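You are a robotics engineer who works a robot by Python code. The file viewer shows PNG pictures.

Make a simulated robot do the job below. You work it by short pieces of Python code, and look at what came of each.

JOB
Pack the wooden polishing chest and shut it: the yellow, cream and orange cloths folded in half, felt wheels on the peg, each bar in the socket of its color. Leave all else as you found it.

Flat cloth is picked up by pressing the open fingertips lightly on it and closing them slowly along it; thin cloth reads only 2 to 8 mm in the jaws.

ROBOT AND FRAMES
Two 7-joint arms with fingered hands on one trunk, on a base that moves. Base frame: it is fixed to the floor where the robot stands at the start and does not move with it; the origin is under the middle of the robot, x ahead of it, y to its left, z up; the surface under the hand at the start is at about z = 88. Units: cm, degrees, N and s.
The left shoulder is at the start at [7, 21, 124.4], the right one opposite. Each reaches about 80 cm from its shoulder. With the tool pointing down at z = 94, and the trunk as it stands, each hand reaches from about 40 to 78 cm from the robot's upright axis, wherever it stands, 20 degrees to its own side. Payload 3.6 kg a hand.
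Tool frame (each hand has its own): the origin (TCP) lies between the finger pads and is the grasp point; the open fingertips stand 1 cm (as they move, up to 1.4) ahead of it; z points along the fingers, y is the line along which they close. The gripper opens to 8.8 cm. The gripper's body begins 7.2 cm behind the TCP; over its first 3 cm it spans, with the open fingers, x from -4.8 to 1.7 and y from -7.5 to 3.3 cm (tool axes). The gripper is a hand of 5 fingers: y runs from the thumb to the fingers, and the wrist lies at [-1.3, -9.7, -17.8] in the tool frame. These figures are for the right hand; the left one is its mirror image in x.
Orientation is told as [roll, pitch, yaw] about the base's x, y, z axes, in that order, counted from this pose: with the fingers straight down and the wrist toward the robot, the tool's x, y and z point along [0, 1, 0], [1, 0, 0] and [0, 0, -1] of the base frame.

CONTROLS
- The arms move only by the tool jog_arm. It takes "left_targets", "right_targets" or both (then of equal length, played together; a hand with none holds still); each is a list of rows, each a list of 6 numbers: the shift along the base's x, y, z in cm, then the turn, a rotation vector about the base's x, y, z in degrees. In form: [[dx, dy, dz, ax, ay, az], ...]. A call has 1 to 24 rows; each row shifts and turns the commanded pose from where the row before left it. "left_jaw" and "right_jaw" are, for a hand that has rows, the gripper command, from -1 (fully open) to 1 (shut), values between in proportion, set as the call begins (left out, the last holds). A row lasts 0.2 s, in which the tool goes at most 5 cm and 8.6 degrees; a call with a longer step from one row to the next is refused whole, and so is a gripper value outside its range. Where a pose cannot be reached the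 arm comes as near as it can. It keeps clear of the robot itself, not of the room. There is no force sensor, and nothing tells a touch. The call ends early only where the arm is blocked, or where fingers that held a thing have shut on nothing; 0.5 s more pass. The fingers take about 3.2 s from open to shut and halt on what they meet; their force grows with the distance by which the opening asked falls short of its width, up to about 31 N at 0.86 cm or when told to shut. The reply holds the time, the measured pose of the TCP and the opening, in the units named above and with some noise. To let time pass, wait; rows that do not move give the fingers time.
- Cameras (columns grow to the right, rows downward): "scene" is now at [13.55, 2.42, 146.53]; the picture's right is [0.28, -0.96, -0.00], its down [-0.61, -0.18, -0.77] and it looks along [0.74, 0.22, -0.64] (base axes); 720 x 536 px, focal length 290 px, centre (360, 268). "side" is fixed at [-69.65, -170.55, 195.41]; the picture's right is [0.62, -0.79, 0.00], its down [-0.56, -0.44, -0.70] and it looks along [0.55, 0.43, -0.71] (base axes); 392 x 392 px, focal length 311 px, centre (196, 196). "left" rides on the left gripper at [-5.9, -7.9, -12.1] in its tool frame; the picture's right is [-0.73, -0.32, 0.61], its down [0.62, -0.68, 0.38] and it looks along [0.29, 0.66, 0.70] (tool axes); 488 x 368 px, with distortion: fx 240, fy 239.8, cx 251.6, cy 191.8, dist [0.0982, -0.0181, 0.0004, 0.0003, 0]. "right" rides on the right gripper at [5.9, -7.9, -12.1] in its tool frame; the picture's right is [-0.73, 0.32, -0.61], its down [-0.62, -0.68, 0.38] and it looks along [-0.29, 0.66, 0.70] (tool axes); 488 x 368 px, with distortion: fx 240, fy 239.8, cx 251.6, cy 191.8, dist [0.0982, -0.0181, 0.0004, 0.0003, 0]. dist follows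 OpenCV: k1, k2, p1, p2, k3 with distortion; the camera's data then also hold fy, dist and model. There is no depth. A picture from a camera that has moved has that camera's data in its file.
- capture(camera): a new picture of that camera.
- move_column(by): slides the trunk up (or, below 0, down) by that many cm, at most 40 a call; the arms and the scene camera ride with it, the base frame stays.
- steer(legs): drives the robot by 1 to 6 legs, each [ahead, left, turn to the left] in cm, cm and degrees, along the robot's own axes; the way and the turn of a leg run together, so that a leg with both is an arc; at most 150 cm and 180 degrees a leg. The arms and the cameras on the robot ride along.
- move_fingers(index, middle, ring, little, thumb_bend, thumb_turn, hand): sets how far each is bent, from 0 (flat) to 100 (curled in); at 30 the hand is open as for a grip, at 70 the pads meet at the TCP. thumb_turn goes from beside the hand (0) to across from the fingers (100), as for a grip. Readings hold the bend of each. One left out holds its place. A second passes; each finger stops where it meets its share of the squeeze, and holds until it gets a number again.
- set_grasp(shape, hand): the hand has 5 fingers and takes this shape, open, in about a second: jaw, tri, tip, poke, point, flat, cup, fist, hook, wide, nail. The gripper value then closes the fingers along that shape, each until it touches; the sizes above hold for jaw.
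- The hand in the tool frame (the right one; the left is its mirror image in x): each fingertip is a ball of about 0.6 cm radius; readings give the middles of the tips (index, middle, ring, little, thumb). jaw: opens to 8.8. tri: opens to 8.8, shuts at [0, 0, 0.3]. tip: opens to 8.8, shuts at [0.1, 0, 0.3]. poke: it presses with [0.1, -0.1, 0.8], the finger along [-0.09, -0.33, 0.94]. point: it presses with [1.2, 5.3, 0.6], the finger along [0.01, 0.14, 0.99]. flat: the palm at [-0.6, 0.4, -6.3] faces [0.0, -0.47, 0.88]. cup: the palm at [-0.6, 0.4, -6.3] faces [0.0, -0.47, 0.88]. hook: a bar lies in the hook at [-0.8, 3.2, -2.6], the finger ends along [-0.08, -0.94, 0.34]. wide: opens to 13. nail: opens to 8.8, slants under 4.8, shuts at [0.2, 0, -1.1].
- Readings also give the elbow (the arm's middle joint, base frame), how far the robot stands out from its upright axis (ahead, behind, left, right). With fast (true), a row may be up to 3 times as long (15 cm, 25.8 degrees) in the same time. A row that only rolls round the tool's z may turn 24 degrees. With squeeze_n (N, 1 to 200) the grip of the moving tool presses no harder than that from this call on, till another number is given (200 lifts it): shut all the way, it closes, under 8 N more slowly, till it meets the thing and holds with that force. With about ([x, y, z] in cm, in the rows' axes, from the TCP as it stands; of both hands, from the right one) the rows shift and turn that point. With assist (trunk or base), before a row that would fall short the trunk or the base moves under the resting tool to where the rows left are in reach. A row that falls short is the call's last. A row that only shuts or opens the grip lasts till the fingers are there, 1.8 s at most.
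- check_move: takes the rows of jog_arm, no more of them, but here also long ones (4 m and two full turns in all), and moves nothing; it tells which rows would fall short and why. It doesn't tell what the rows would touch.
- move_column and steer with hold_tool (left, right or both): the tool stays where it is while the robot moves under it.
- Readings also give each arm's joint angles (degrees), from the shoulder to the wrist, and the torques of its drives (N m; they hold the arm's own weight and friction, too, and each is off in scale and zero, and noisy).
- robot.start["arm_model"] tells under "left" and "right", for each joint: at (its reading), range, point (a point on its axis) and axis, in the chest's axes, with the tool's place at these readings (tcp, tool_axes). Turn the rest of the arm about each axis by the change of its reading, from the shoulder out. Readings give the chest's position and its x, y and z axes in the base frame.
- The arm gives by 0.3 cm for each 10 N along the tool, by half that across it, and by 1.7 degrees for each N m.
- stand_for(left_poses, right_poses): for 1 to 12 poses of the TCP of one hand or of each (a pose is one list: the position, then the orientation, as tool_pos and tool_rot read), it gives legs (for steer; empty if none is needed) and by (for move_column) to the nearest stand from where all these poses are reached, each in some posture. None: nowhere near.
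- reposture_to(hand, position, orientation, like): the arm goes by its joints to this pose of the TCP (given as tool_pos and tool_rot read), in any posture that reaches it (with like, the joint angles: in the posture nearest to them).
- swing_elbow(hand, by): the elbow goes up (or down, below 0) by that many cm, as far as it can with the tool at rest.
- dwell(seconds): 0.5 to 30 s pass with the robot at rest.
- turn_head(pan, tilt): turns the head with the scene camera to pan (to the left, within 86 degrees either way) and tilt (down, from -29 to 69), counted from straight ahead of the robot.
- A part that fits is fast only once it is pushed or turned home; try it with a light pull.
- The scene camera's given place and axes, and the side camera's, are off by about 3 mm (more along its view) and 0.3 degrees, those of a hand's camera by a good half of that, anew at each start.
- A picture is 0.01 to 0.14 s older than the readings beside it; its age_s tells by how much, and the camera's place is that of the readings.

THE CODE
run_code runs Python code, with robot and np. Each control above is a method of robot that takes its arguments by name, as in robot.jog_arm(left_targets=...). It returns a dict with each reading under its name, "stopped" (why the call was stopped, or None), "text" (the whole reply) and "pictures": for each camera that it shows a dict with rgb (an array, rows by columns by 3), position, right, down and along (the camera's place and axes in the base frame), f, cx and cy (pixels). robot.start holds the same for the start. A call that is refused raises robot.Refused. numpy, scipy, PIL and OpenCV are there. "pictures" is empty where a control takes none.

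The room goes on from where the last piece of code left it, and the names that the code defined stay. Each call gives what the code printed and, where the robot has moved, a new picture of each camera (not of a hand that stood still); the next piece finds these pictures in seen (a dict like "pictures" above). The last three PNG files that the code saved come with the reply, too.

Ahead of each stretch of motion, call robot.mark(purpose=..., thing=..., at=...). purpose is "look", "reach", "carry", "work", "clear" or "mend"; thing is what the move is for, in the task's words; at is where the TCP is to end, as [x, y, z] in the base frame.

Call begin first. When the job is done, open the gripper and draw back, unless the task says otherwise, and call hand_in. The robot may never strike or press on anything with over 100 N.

Request:
begin()

```text
The code runs in /workdir/runs/start0.
clock: 0.0
left_tool_pos: [48.23, 16.08, 119.56]
left_tool_rot: [-0.1, 0.1, -0.1]
left_gripper_width: 8.78
left_shape: jaw
left_bend: [30.0, 30.0, 30.0, 30.0, 30.0, 97.0]
left_fingertips: [[-0.49, 4.82, 0.2], [0.86, 4.96, 0.26], [2.39, 5.0, -0.05], [3.61, 4.78, -1.63], [0.04, -5.03, 0.07]]
left_joint angles: [137.1, 48.6, -118.6, 122.2, 84.3, -68.6, 72.9]
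left_joint torques: [6.44, -3.05, 3.93, -2.72, -0.43, 0.14, -0.04]
left_elbow: [23.1, 42.4, 139.7]
right_tool_pos: [52.37, -22.05, 122.89]
right_tool_rot: [0.1, 0.1, 0.0]
right_gripper_width: 8.78
right_shape: jaw
right_bend: [30.0, 30.0, 30.0, 30.0, 30.0, 97.0]
right_fingertips: [[0.54, 4.87, 0.22], [-0.91, 5.03, 0.27], [-2.3, 5.01, 0.01], [-3.66, 4.82, -1.59], [-0.02, -5.07, 0.09]]
right_joint angles: [-29.9, 133.0, 44.1, 110.1, -83.8, 58.2, -125.0]
right_joint torques: [8.76, 5.63, 5.25, -2.9, -0.29, -0.2, -0.01]
right_elbow: [20.0, -42.1, 142.8]
trunk travel left (down, up): [-78.0, 16.0]
robot x, y, heading: [-0.02, 0.02, 0.1]
stands out: [59.0, 27.0, 50.0, 50.0]
chest position: [0.31, -0.01, 124.37]
chest axes: [[1.0, 0.0, -0.0025], [0.0, 1.0, 0.0001], [0.0025, -0.0001, 1.0]]
head pan, tilt: [16.6, 39.4]
at 0 s; pictures: scene, right, left, side
```

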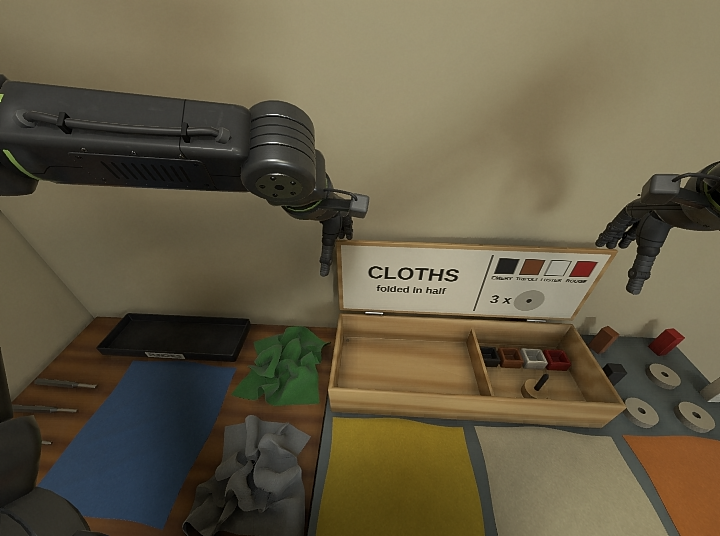

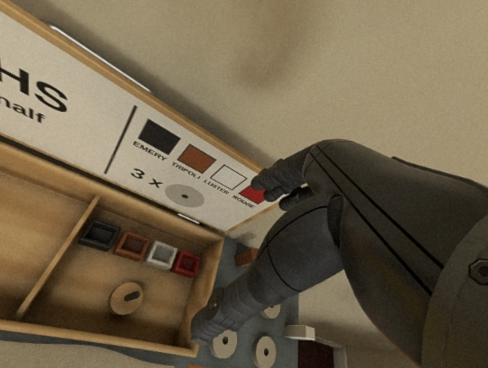

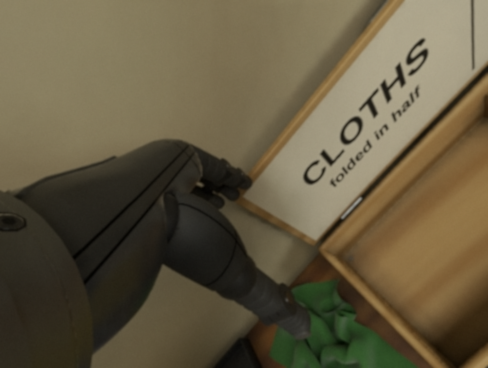

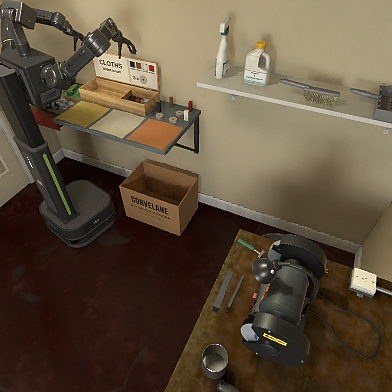

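```python
import numpy as np, cv2, json
from PIL import Image
S=robot.start
print(S.keys())
for k,v in S['pictures'].items():
    print(k,{a:(b if a!='rgb' else b.shape) for a,b in v.items()})
print(S['arm_model'])
def save(img,name,scale=2,box=None):
    if box is not None:
        x0,y0,x1,y1=box; img=img[y0:y1,x0:x1]
    im=Image.fromarray(img).resize((int(img.shape[1]*scale),int(img.shape[0]*scale)),Image.LANCZOS)
    im.save(name)
save(S['pictures']['scene']['rgb'],'a.png',3,(300,220,720,536))
save(S['pictures']['side']['rgb'],'b.png',6,(30,30,230,180))
print([m for m in dir(robot) if not m.startswith('_')])
```

```text
dict_keys(['stopped', 'text', 'clock', 'left_tool_pos', 'left_tool_rot', 'left_gripper_width', 'left_shape', 'left_bend', 'left_fingertips', 'left_joint angles', 'left_joint torques', 'left_elbow', 'right_tool_pos', 'right_tool_rot', 'right_gripper_width', 'right_shape', 'right_bend', 'right_fingertips', 'right_joint angles', 'right_joint torques', 'right_elbow', 'trunk travel left (down, up)', 'robot x, y, heading', 'stands out', 'chest position', 'chest axes', 'head pan, tilt', 'pictures', 'arm_model'])
scene {'position': array([ 13.55,   2.42, 146.53]), 'right': array([ 2.849e-01, -9.586e-01, -8.000e-04]), 'down': array([-0.6109, -0.1809, -0.7707]), 'along': array([ 0.7386,  0.2201, -0.6372]), 'f': 289.6, 'cx': 360.0, 'cy': 268.0, 'age_s': 0.11, 'rgb': (536, 720, 3)}
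right {'position': array([ 44.41, -16.09, 135.04]), 'right': array([ 0.323 , -0.7267,  0.6063]), 'down': array([-0.6819, -0.6229, -0.3834]), 'along': array([ 0.6563, -0.2896, -0.6967]), 'f': 240.0, 'cx': 251.6, 'cy': 191.8, 'fy': 239.8, 'dist': array([ 0.0982, -0.0181,  0.0004,  0.0003,  0.    ]), 'model': 'radial', 'age_s': 0.109, 'rgb': (368, 488, 3)}
left {'position': array([ 40.39,  10.2 , 131.73]), 'right': array([-0.3246, -0.7258, -0.6064]), 'down': array([-0.68  ,  0.6247, -0.3839]), 'along': array([ 0.6575,  0.2878, -0.6964]), 'f': 240.0, 'cx': 251.6, 'cy': 191.8, 'fy': 239.8, 'dist': array([ 0.0982, -0.0181,  0.0004,  0.0003,  0.    ]), 'model': 'radial', 'age_s': 0.11, 'rgb': (368, 488, 3)}
side {'position': array([ -69.65, -170.55,  195.41]), 'right': array([ 0.6181, -0.7861,  0.    ]), 'down': array([-0.5609, -0.441 , -0.7006]), 'along': array([ 0.5507,  0.433 , -0.7136]), 'f': 310.7, 'cx': 196.0, 'cy': 196.0, 'age_s': 0.124, 'rgb': (392, 392, 3)}
{'left': {'at': [137.07, 48.62, -118.64, 122.15, 84.28, -68.57, 72.93], 'range': [[-66.0, 170.0], [-23.0, 147.0], [-147.0, 147.0], [2.0, 144.0], [-164.0, 164.0], [-81.0, 81.0], [-172.0, 172.0]], 'point': [[6.69, 14.25, 0.03], [6.69, 21.04, 0.03], [10.83, 27.95, 4.49], [22.8, 42.37, 15.37], [29.22, 35.02, 15.65], [37.88, 17.39, 13.18], [41.21, 17.38, 8.8]], 'axis': [[0.0, -1.0, 0.0001], [-0.7338, 0.0001, 0.6793], [-0.449, -0.7504, -0.485], [0.3998, 0.3167, -0.8602], [-0.4376, 0.8905, 0.1245], [-0.7616, -0.2934, -0.5779], [-0.6049, 0.0017, 0.7963]], 'slides': [False, False, False, False, False, False, False], 'tcp': [47.64, 16.09, -4.56], 'tool_axes': [[0.0011, 1.0, -0.0013], [1.0, -0.0011, 0.0039], [0.0039, -0.0013, -1.0]]}, 'right': {'at': [-29.92, 133.0, 44.07, 110.08, -83.76, 58.24, -125.04], 'range': [[-66.0, 170.0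], [-23.0, 147.0], [-147.0, 147.0], [2.0, 144.0], [-164.0, 164.0], [-81.0, 81.0], [-172.0, 172.0]], 'point': [[6.69, -14.22, 0.03], [6.69, -21.02, 0.03], [9.81, -27.75, 5.48], [19.64, -42.07, 18.44], [28.02, -37.11, 18.99], [42.02, -23.31, 16.54], [45.34, -23.31, 12.16]], 'axis': [[0.0, -1.0, 0.0001], [-0.8679, 0.0, 0.4967], [0.3387, -0.7313, 0.592], [-0.3426, 0.4901, 0.8015], [0.7068, 0.6965, -0.1238], [-0.6525, 0.5743, -0.4944], [0.6044, 0.0009, -0.7967]], 'slides': [False, False, False, False, False, False, False], 'tcp': [51.77, -22.03, -1.21], 'tool_axes': [[-0.0005, 1.0, 0.0008], [1.0, 0.0005, 0.0033], [0.0033, 0.0008, -1.0]]}}
['Refused', 'start']
at 0 s; pictures: a.png, b.png
```

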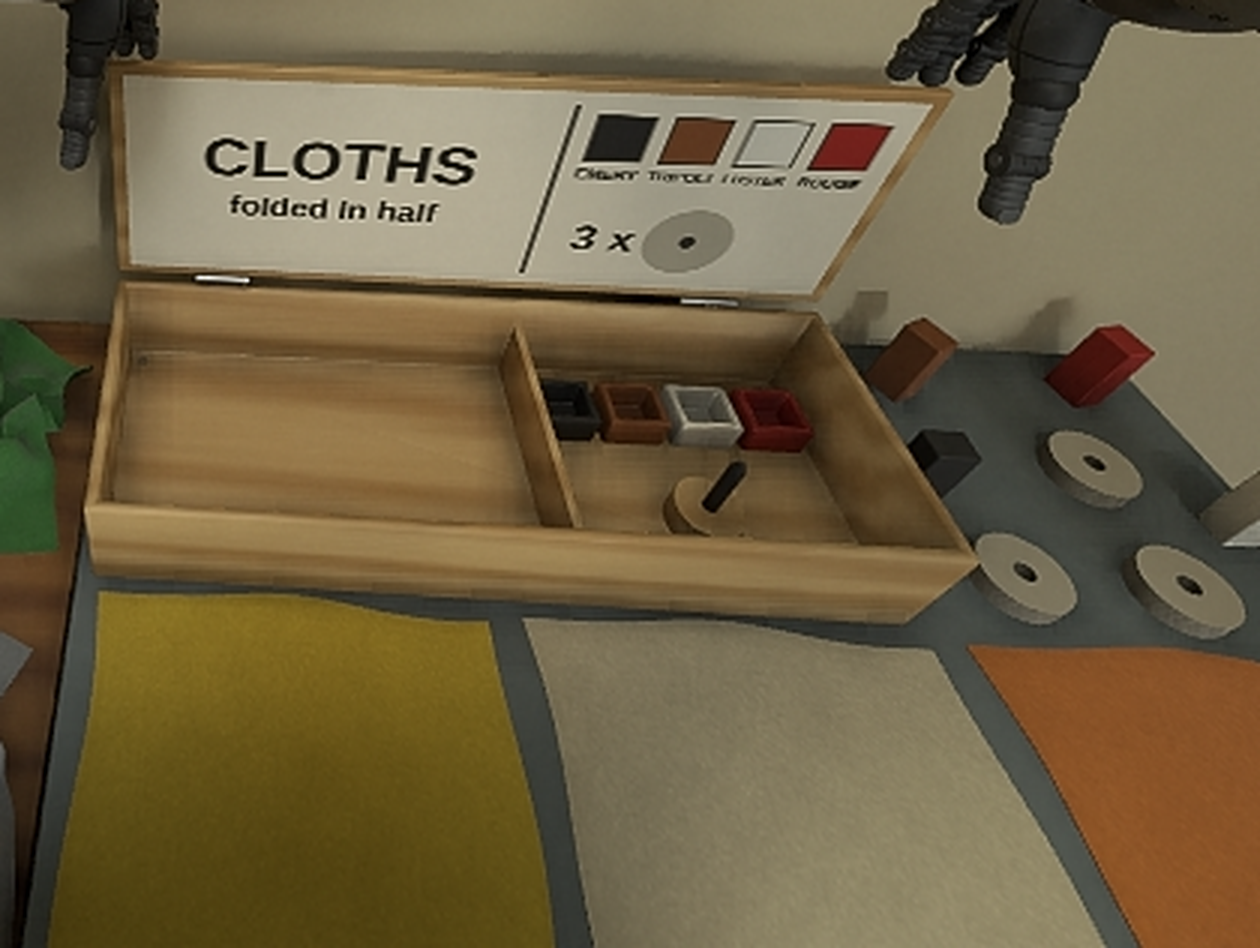

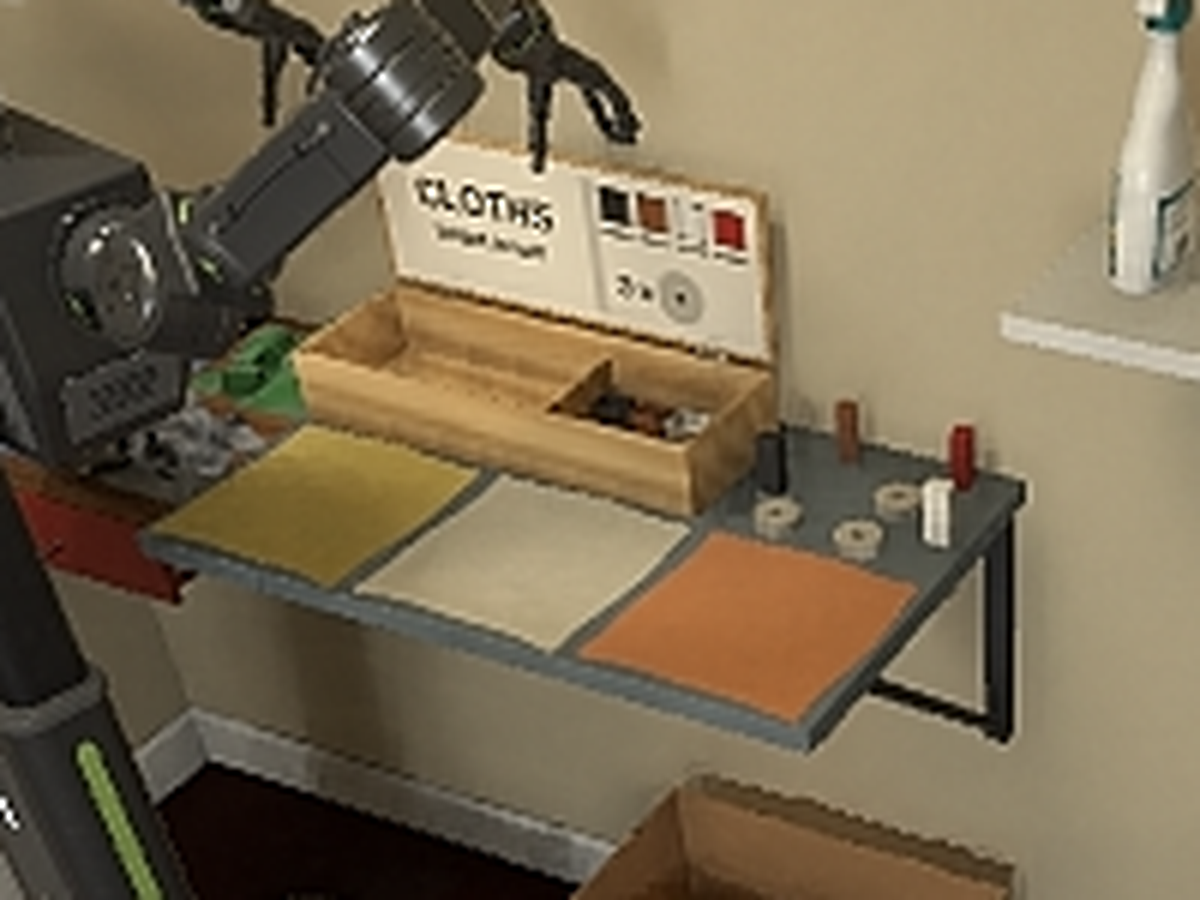

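```python
P0=S['pictures']
def ray(p,u,v):
    x=(u-p['cx'])/p['f']; y=(v-p['cy'])/p.get('fy',p['f'])
    if 'dist' in p:
        K=np.array([[p['f'],0,p['cx']],[0,p['fy'],p['cy']],[0,0,1]])
        x,y=cv2.undistortPoints(np.array([[[u,v]]],float),K,np.array(p['dist'],float))[0,0]
    d=np.array(p['along'])+x*np.array(p['right'])+y*np.array(p['down'])
    return np.array(p['position'],float),d/np.linalg.norm(d)
def onz(p,u,v,z):
    o,d=ray(p,u,v); return o+d*(z-o[2])/d[2]
def proj(p,X):
    X=np.atleast_2d(np.array(X,float))-np.array(p['position'])
    c=np.stack([X@p['right'],X@p['down'],X@p['along']],1)
    x=c[:,0]/c[:,2]; y=c[:,1]/c[:,2]
    if 'dist' in p:
        k1,k2,p1,p2,k3=p['dist']; r2=x*x+y*y; f=1+k1*r2+k2*r2**2+k3*r2**3
        x,y=x*f+2*p1*x*y+p2*(r2+2*x*x), y*f+p1*(r2+2*y*y)+2*p2*x*y
    return np.stack([x*p['f']+p['cx'],y*p.get('fy',p['f'])+p['cy']],1)
def tri(obs):
    A=np.zeros((3,3));b=np.zeros(3)
    for p,u,v in obs:
        o,d=ray(p,u,v);M=np.eye(3)-np.outer(d,d);A+=M;b+=M@o
    X=np.linalg.solve(A,b)
    return X,[np.round(proj(p,X)[0]-[u,v],1) for p,u,v in obs]
robot.mark(purpose="look",thing="cloths, chest, wheels and bars",at=S['right_tool_pos'])
r=robot.turn_head(pan=-18,tilt=56)
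print(r['text'])
```

```text
clock: 1.4
left_tool_pos: [48.25, 16.11, 119.55]
left_tool_rot: [-0.1, 0.1, -0.1]
left_gripper_width: 8.78
left_shape: jaw
left_bend: [30.0, 30.0, 30.0, 30.0, 30.0, 97.0]
left_fingertips: [[-0.49, 4.82, 0.2], [0.86, 4.96, 0.26], [2.39, 5.0, -0.05], [3.61, 4.78, -1.63], [0.04, -5.03, 0.07]]
left_joint angles: [137.0, 48.6, -118.6, 122.1, 84.3, -68.6, 72.8]
left_joint torques: [6.43, -3.37, 3.7, -2.53, -0.47, 0.08, -0.06]
left_elbow: [23.1, 42.4, 139.7]
right_tool_pos: [52.36, -22.07, 122.86]
right_tool_rot: [0.1, 0.2, 0.0]
right_gripper_width: 8.78
right_shape: jaw
right_bend: [30.0, 30.0, 30.0, 30.0, 30.0, 97.0]
right_fingertips: [[0.54, 4.87, 0.22], [-0.91, 5.03, 0.27], [-2.3, 5.01, 0.01], [-3.66, 4.82, -1.59], [-0.02, -5.07, 0.09]]
right_joint angles: [-29.9, 133.0, 44.0, 110.1, -83.7, 58.2, -125.1]
right_joint torques: [8.29, 6.07, 5.56, -3.17, -0.25, -0.24, -0.04]
right_elbow: [20.0, -42.1, 142.8]
trunk travel left (down, up): [-78.0, 16.0]
robot x, y, heading: [-0.02, 0.02, 0.1]
stands out: [59.0, 27.0, 50.0, 50.0]
chest position: [0.3, -0.01, 124.37]
chest axes: [[1.0, 0.0, -0.0024], [0.0, 1.0, 0.0001], [0.0024, -0.0001, 1.0]]
head pan, tilt: [-18.0, 56.0]
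at 1 s; pictures: scene, side
```

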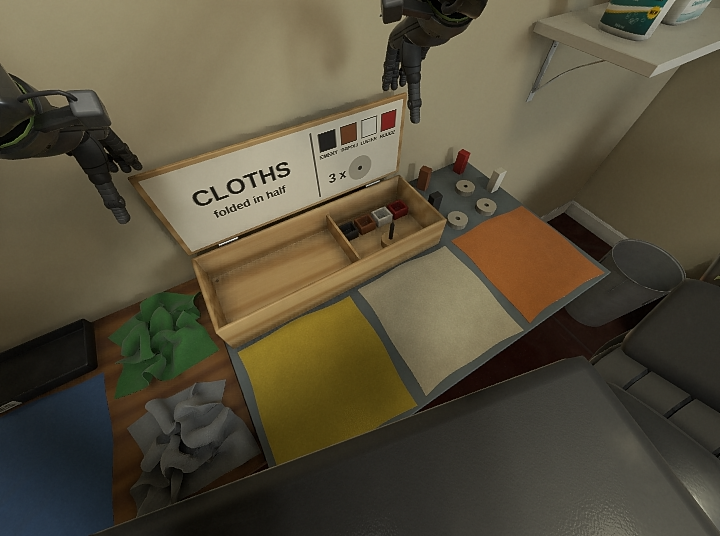

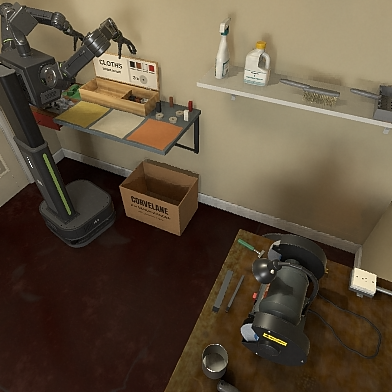

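```python
def cap(cam,n=1):
    ps=[]
    for i in range(n):
        r=robot.capture(camera=cam); ps.append(r['pictures'][cam])
    p=dict(ps[-1]); p['rgb']=np.mean([q['rgb'].astype(float) for q in ps],0).round().astype(np.uint8)
    return p
sc1=cap('scene',4); sd1=cap('side',4)
print({a:b for a,b in sc1.items() if a!='rgb'})
from PIL import ImageDraw
def crop(p,name,box,scale,step=20,gain=1.0,pts=None):
    img=p['rgb'] if isinstance(p,dict) else p
    x0,y0,x1,y1=box
    im=np.clip(img[y0:y1,x0:x1].astype(float)*gain,0,255).astype(np.uint8)
    im=Image.fromarray(im).resize((int((x1-x0)*scale),int((y1-y0)*scale)),Image.BICUBIC)
    d=ImageDraw.Draw(im)
    if step:
        for x in range((x0//step+1)*step,x1,step):
            X=(x-x0+0.5)*scale; d.line([X,0,X,8],fill=(0,255,255)); d.text((X+2,8),str(x),fill=(0,255,255))
        for y in range((y0//step+1)*step,y1,step):
            Y=(y-y0+0.5)*scale; d.line([0,Y,8,Y],fill=(0,255,255)); d.text((10,Y-5),str(y),fill=(0,255,255))
    if pts is not None:
        for u,v in pts:
            X=(u-x0+0.5)*scale;Y=(v-y0+0.5)*scale
            d.line([X-4,Y,X+4,Y],fill=(255,0,255));d.line([X,Y-4,X,Y+4],fill=(255,0,255))
    im.save(name)
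crop(sc1,'a.png',(320,130,540,270),6,10,1.3)
crop(sc1,'b.png',(120,80,640,480),2.5,20,1.3)
crop(sd1,'c.png',(40,40,220,170),7,10,1.1)
```

```text
{'position': array([ 12.11,  -2.2 , 144.25]), 'right': array([-3.088e-01, -9.511e-01,  7.000e-04]), 'down': array([-0.79  ,  0.2561, -0.557 ]), 'along': array([ 0.5296, -0.1725, -0.8305]), 'f': 289.6, 'cx': 360.0, 'cy': 268.0, 'age_s': 0.111}
at 1 s; pictures: a.png, b.png, c.png
```

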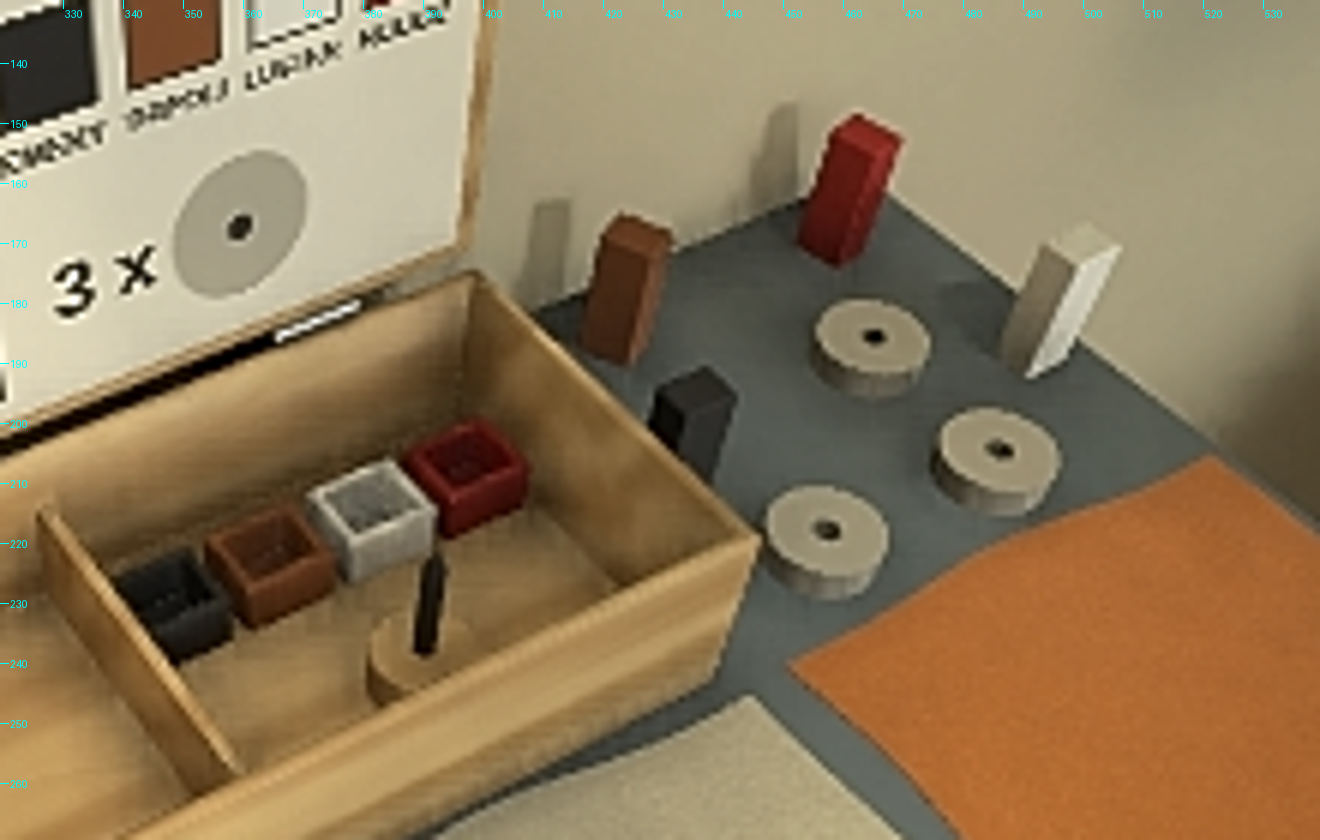

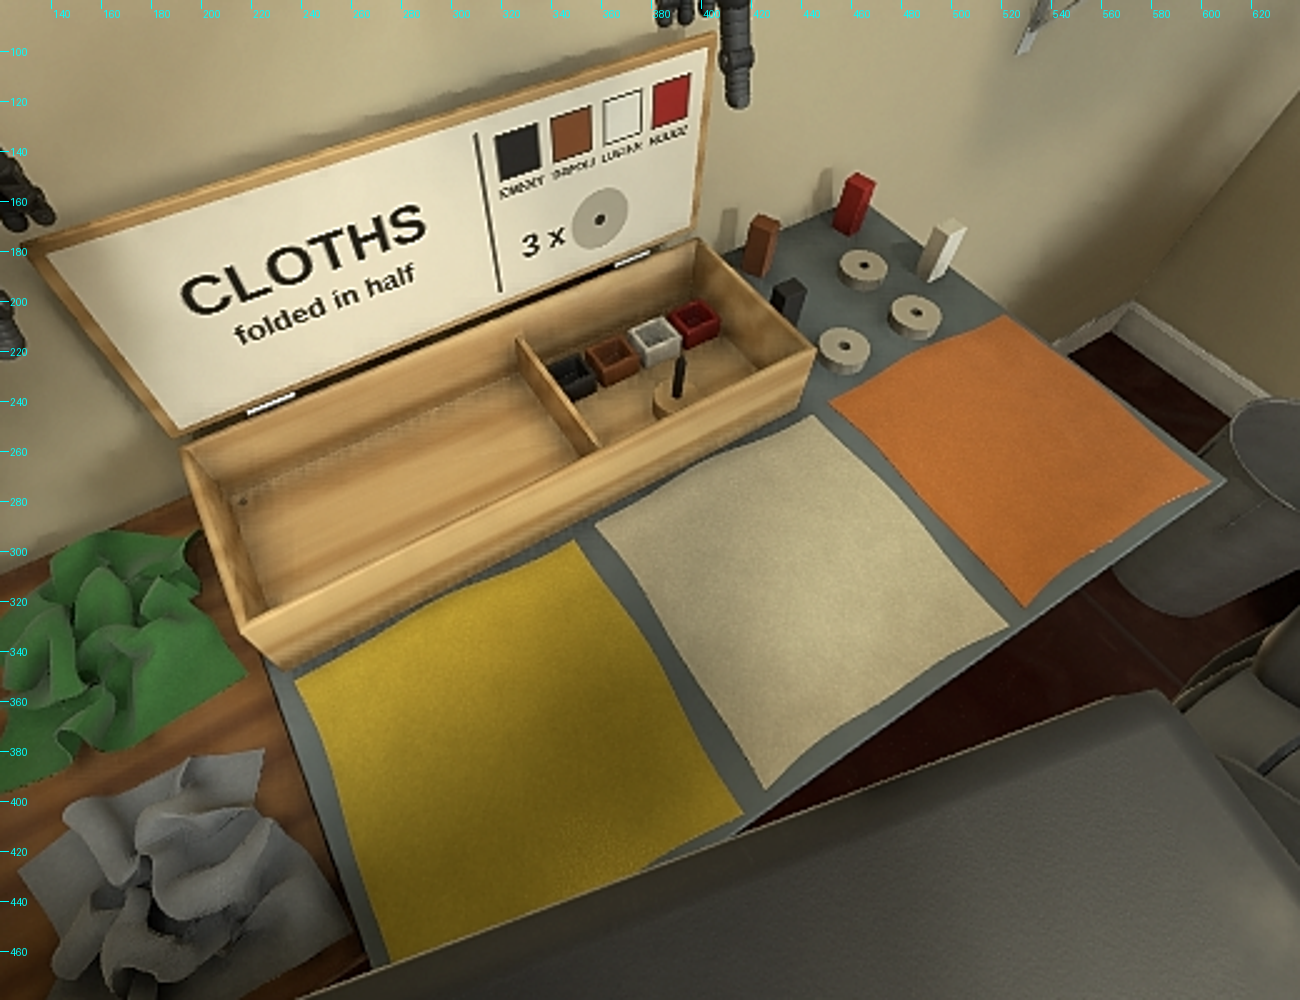

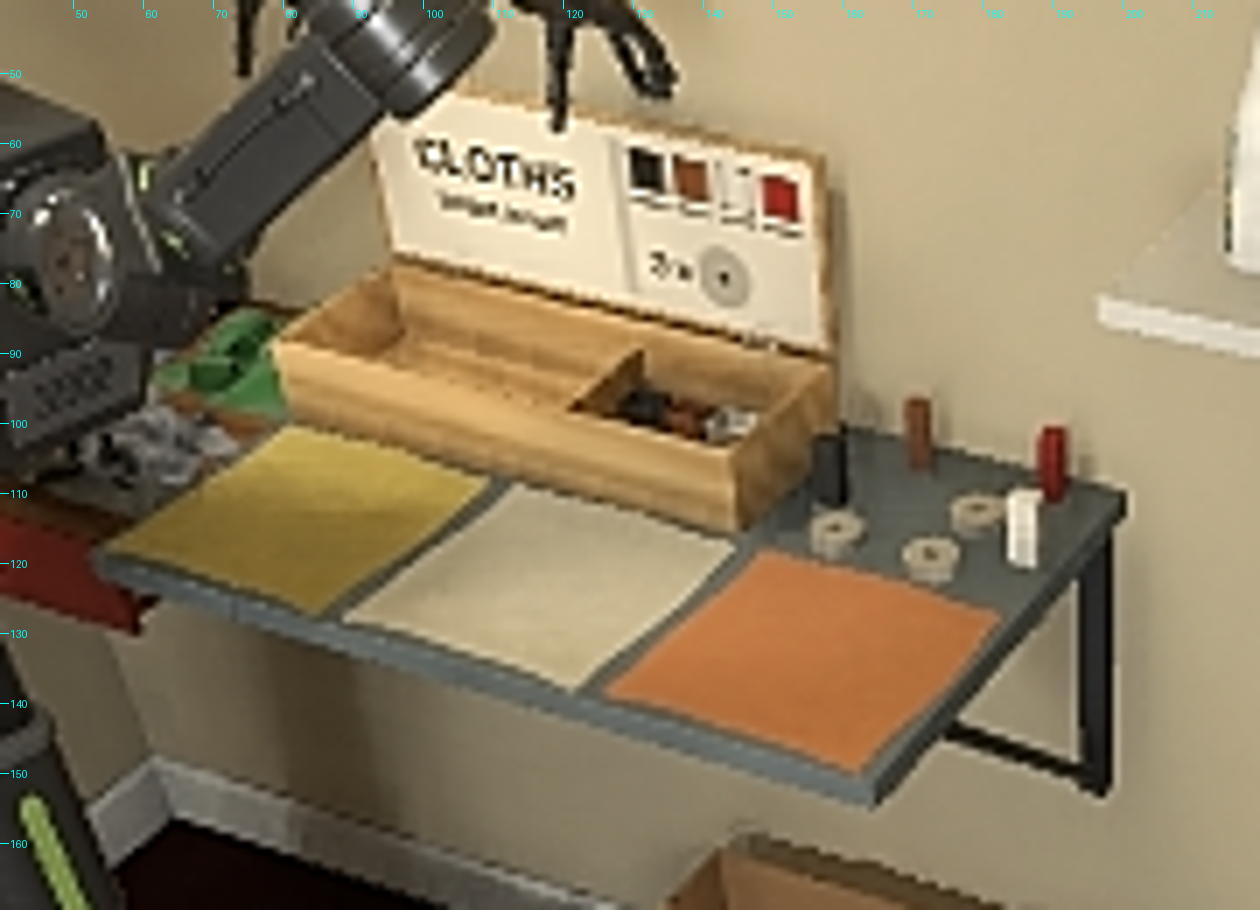

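```python
A=lambda X,Y:(sc1,320+X/6,130+Y/6)
B=lambda X,Y:(sc1,120+X/2.5,80+Y/2.5)
C=lambda X,Y:(sd1,40+X/7,40+Y/7)
D=lambda X,Y:(P0['scene'],300+X/3,220+Y/3)
np.set_printoptions(precision=2,suppress=True,linewidth=160)
F={
'chest FR top':[A(760,538),C(735,452),D(978,563)],
'chest FR bot':[A(713,680),C(738,532),D(908,622)],
'chest FL top':[B(241,629),C(274,343),D(85,508)],
'chest BL top':[B(181,449),C(392,266),D(122,281)],
'chest BR top':[A(476,270),C(833,365),D(820,313)],
'lid TR':[B(714,33),C(826,157),D(952,90)],
'lid TL':[B(24,246),D(108,62)],
'yel FL':[B(295,681),C(287,427),D(98,591)],
'yel FR':[B(576,540),C(490,478),D(491,621)],
'yel NR':[B(745,813),C(318,614)],
'cr FL':[B(595,524),C(512,484),D(523,618)],
'cr FR':[B(814,415),C(737,543),D(934,650)],
'cr NL':[B(765,790),C(343,617)],
'cr NR':[B(1009,625),C(574,691)],
'or FL':[B(829,403),C(760,549),D(968,646)],
'or FR':[B(1005,315),C(1002,614)],
'or NL':[B(1025,607),C(604,693)],
'or NR':[B(1212,481),C(857,773)],
'shelf NR':[B(1227,481),C(873,790)],
'wheel1':[A(827,530),C(837,525),D(1024,571)],
'wheel2':[A(1000,449),C(930,552),D(1189,585)],
'wheel3':[A(874,336),C(977,508),D(1094,463)],
'black top':[A(697,390),C(830,440),D(947,446)],
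'brown top':[A(637,232),C(918,402),D(933,335)],
'red top':[A(866,136),C(1052,432),D(1127,340)],
'white top':[A(1082,245),C(1024,495)],
'divider B':[A(47,508),C(641,350),D(517,327)],
}
for k,o in F.items():
    X,e=tri(o); print(k,X,e, onz(*o[0],88.1))
```

```text
chest FR top [ 49.71 -35.33  95.83] [array([ 0.7, -1. ]), array([-0.7,  1.1]), array([-0.2, -3.6])] [ 55.44 -40.27  88.1 ]
chest FR bot [ 49.2  -35.09  88.09] [array([ 0.8, -1.3]), array([-0.6,  0.7]), array([-1., -2.])] [ 48.89 -34.71  88.1 ]
chest FL top [38.09 15.77 95.44] [array([1.4, 0.1]), array([-0.6,  0.3]), array([ 0.5, -2.7])] [42.11 18.73 88.1 ]
chest BL top [55.94 19.79 95.46] [array([ 1. , -0.4]), array([-0.4,  0.4]), array([-0.1, -1.5])] [62.5  23.33 88.1 ]
chest BR top [ 67.45 -31.08  95.85] [array([ 0.9, -0.9]), array([-0.4,  0.8]), array([-0.8, -1.8])] [ 76.   -35.29  88.1 ]
lid TR [ 69.32 -30.87 114.9 ] [array([ 0.9, -1. ]), array([-0.2,  0.7]), array([-0.9, -1.7])] [120.94 -56.38  88.1 ]
lid TL [ 55.78  19.58 115.87] [array([-0.4,  1.2]), array([ 0.7, -0.7])] [99.03 40.84 88.1 ]
yel FL [36.56 14.89 87.58] [array([ 1., -0.]), array([-0.4,  0.2]), array([ 0.3, -1.8])] [36.39 14.92 88.1 ]
yel FR [41.56 -9.74 88.3 ] [array([ 0.6, -0.7]), array([-0.4,  0.4]), array([-0.2, -1.5])] [41.54 -9.58 88.1 ]
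yel NR [ 17.26 -14.82  87.81] [array([ 0. , -2.2]), array([-0.6,  0.3])] [ 16.91 -14.6   88.1 ]
cr FL [ 42.54 -11.79  88.02] [array([0.6, 0.1]), array([-0.3,  0.3]), array([-0.1, -1.9])] [ 42.55 -11.65  88.1 ]
cr FR [ 47.89 -36.25  88.01] [array([ 0.6, -0.9]), array([-0.6,  0.7]), array([-0.5, -2.2])] [ 47.62 -35.91  88.1 ]
cr NL [ 18.29 -16.87  87.76] [array([-0. , -2.6]), array([-0.7,  0.3])] [ 17.85 -16.6   88.1 ]
cr NR [ 23.43 -41.34  87.74] [array([-0.1, -1.3]), array([-0.3,  0.3])] [ 23.11 -40.94  88.1 ]
or FL [ 48.78 -38.41  87.89] [array([ 0.6, -0.6]), array([-0.4,  0.6]), array([-0.6, -2. ])] [ 48.53 -38.04  88.1 ]
or FR [ 54.29 -62.73  87.92] [array([ 0. , -1.5]), array([-0.4,  0.6])] [ 53.66 -62.18  88.1 ]
or NL [ 24.53 -43.65  87.79] [array([-0.2, -2.1]), array([-0.6,  0.5])] [ 24.04 -43.16  88.1 ]
or NR [ 29.7  -67.98  87.78] [array([-0.1, -1.3]), array([-0.4,  0.4])] [ 29.29 -67.34  88.1 ]
shelf NR [ 29.41 -69.96  87.21] [array([-0.1, -1.2]), array([-0.3,  0.4])] [ 28.87 -68.66  88.1 ]
wheel1 [ 54.4  -42.82  89.16] [array([ 0.6, -0.9]), array([-0.5,  0.8]), array([-0.5, -2.3])] [ 54.96 -43.29  88.1 ]
wheel2 [ 56.31 -52.55  89.2 ] [array([ 0.6, -0.7]), array([-0.4,  0.7]), array([-0.7, -2.2])] [ 57.02 -53.25  88.1 ]
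wheel3 [ 64.77 -50.97  89.14] [array([ 0.5, -0.6]), array([-0.4,  0.7]), array([-0.4, -1.9])] [ 65.6  -51.63  88.1 ]
black top [ 59.44 -37.89  93.86] [array([ 0.3, -0.2]), array([-0.4,  0.8]), array([ 0.2, -2.5])] [ 64.81 -41.85  88.1 ]
brown top [ 69.48 -39.93  94.11] [array([ 0.7, -0.4]), array([-0.4,  0.8]), array([-0.5, -2.1])] [ 76.23 -44.15  88.1 ]
red top [ 72.85 -53.49  94.13] [array([ 0.8, -1. ]), array([-0.4,  0.8]), array([-0.9, -1.6])] [ 79.75 -59.15  88.1 ]
white top [ 62.8  -58.49  94.21] [array([ 0. , -1.4]), array([-0.3,  0.6])] [ 68.41 -64.99  88.1 ]
divider B [ 61.87 -10.25  93.29] [array([ 0.2, -0.4]), array([-0.3,  0.5]), array([ 0.2, -1.2])] [ 66.82 -10.99  88.1 ]
at 1 s; pictures: none, as the robot has not moved
```

```python
import time
crop(sd1,'a.png',(0,0,392,392),3,20,1.5)
rh0=cap('right',4); lh0=cap('left',4)
crop(rh0,'b.png',(0,130,340,368),4,20,1.5)
crop(lh0,'c.png',(0,0,488,368),2.5,20,1.5)
```

```text
at 1 s; pictures: a.png, b.png, c.png
```

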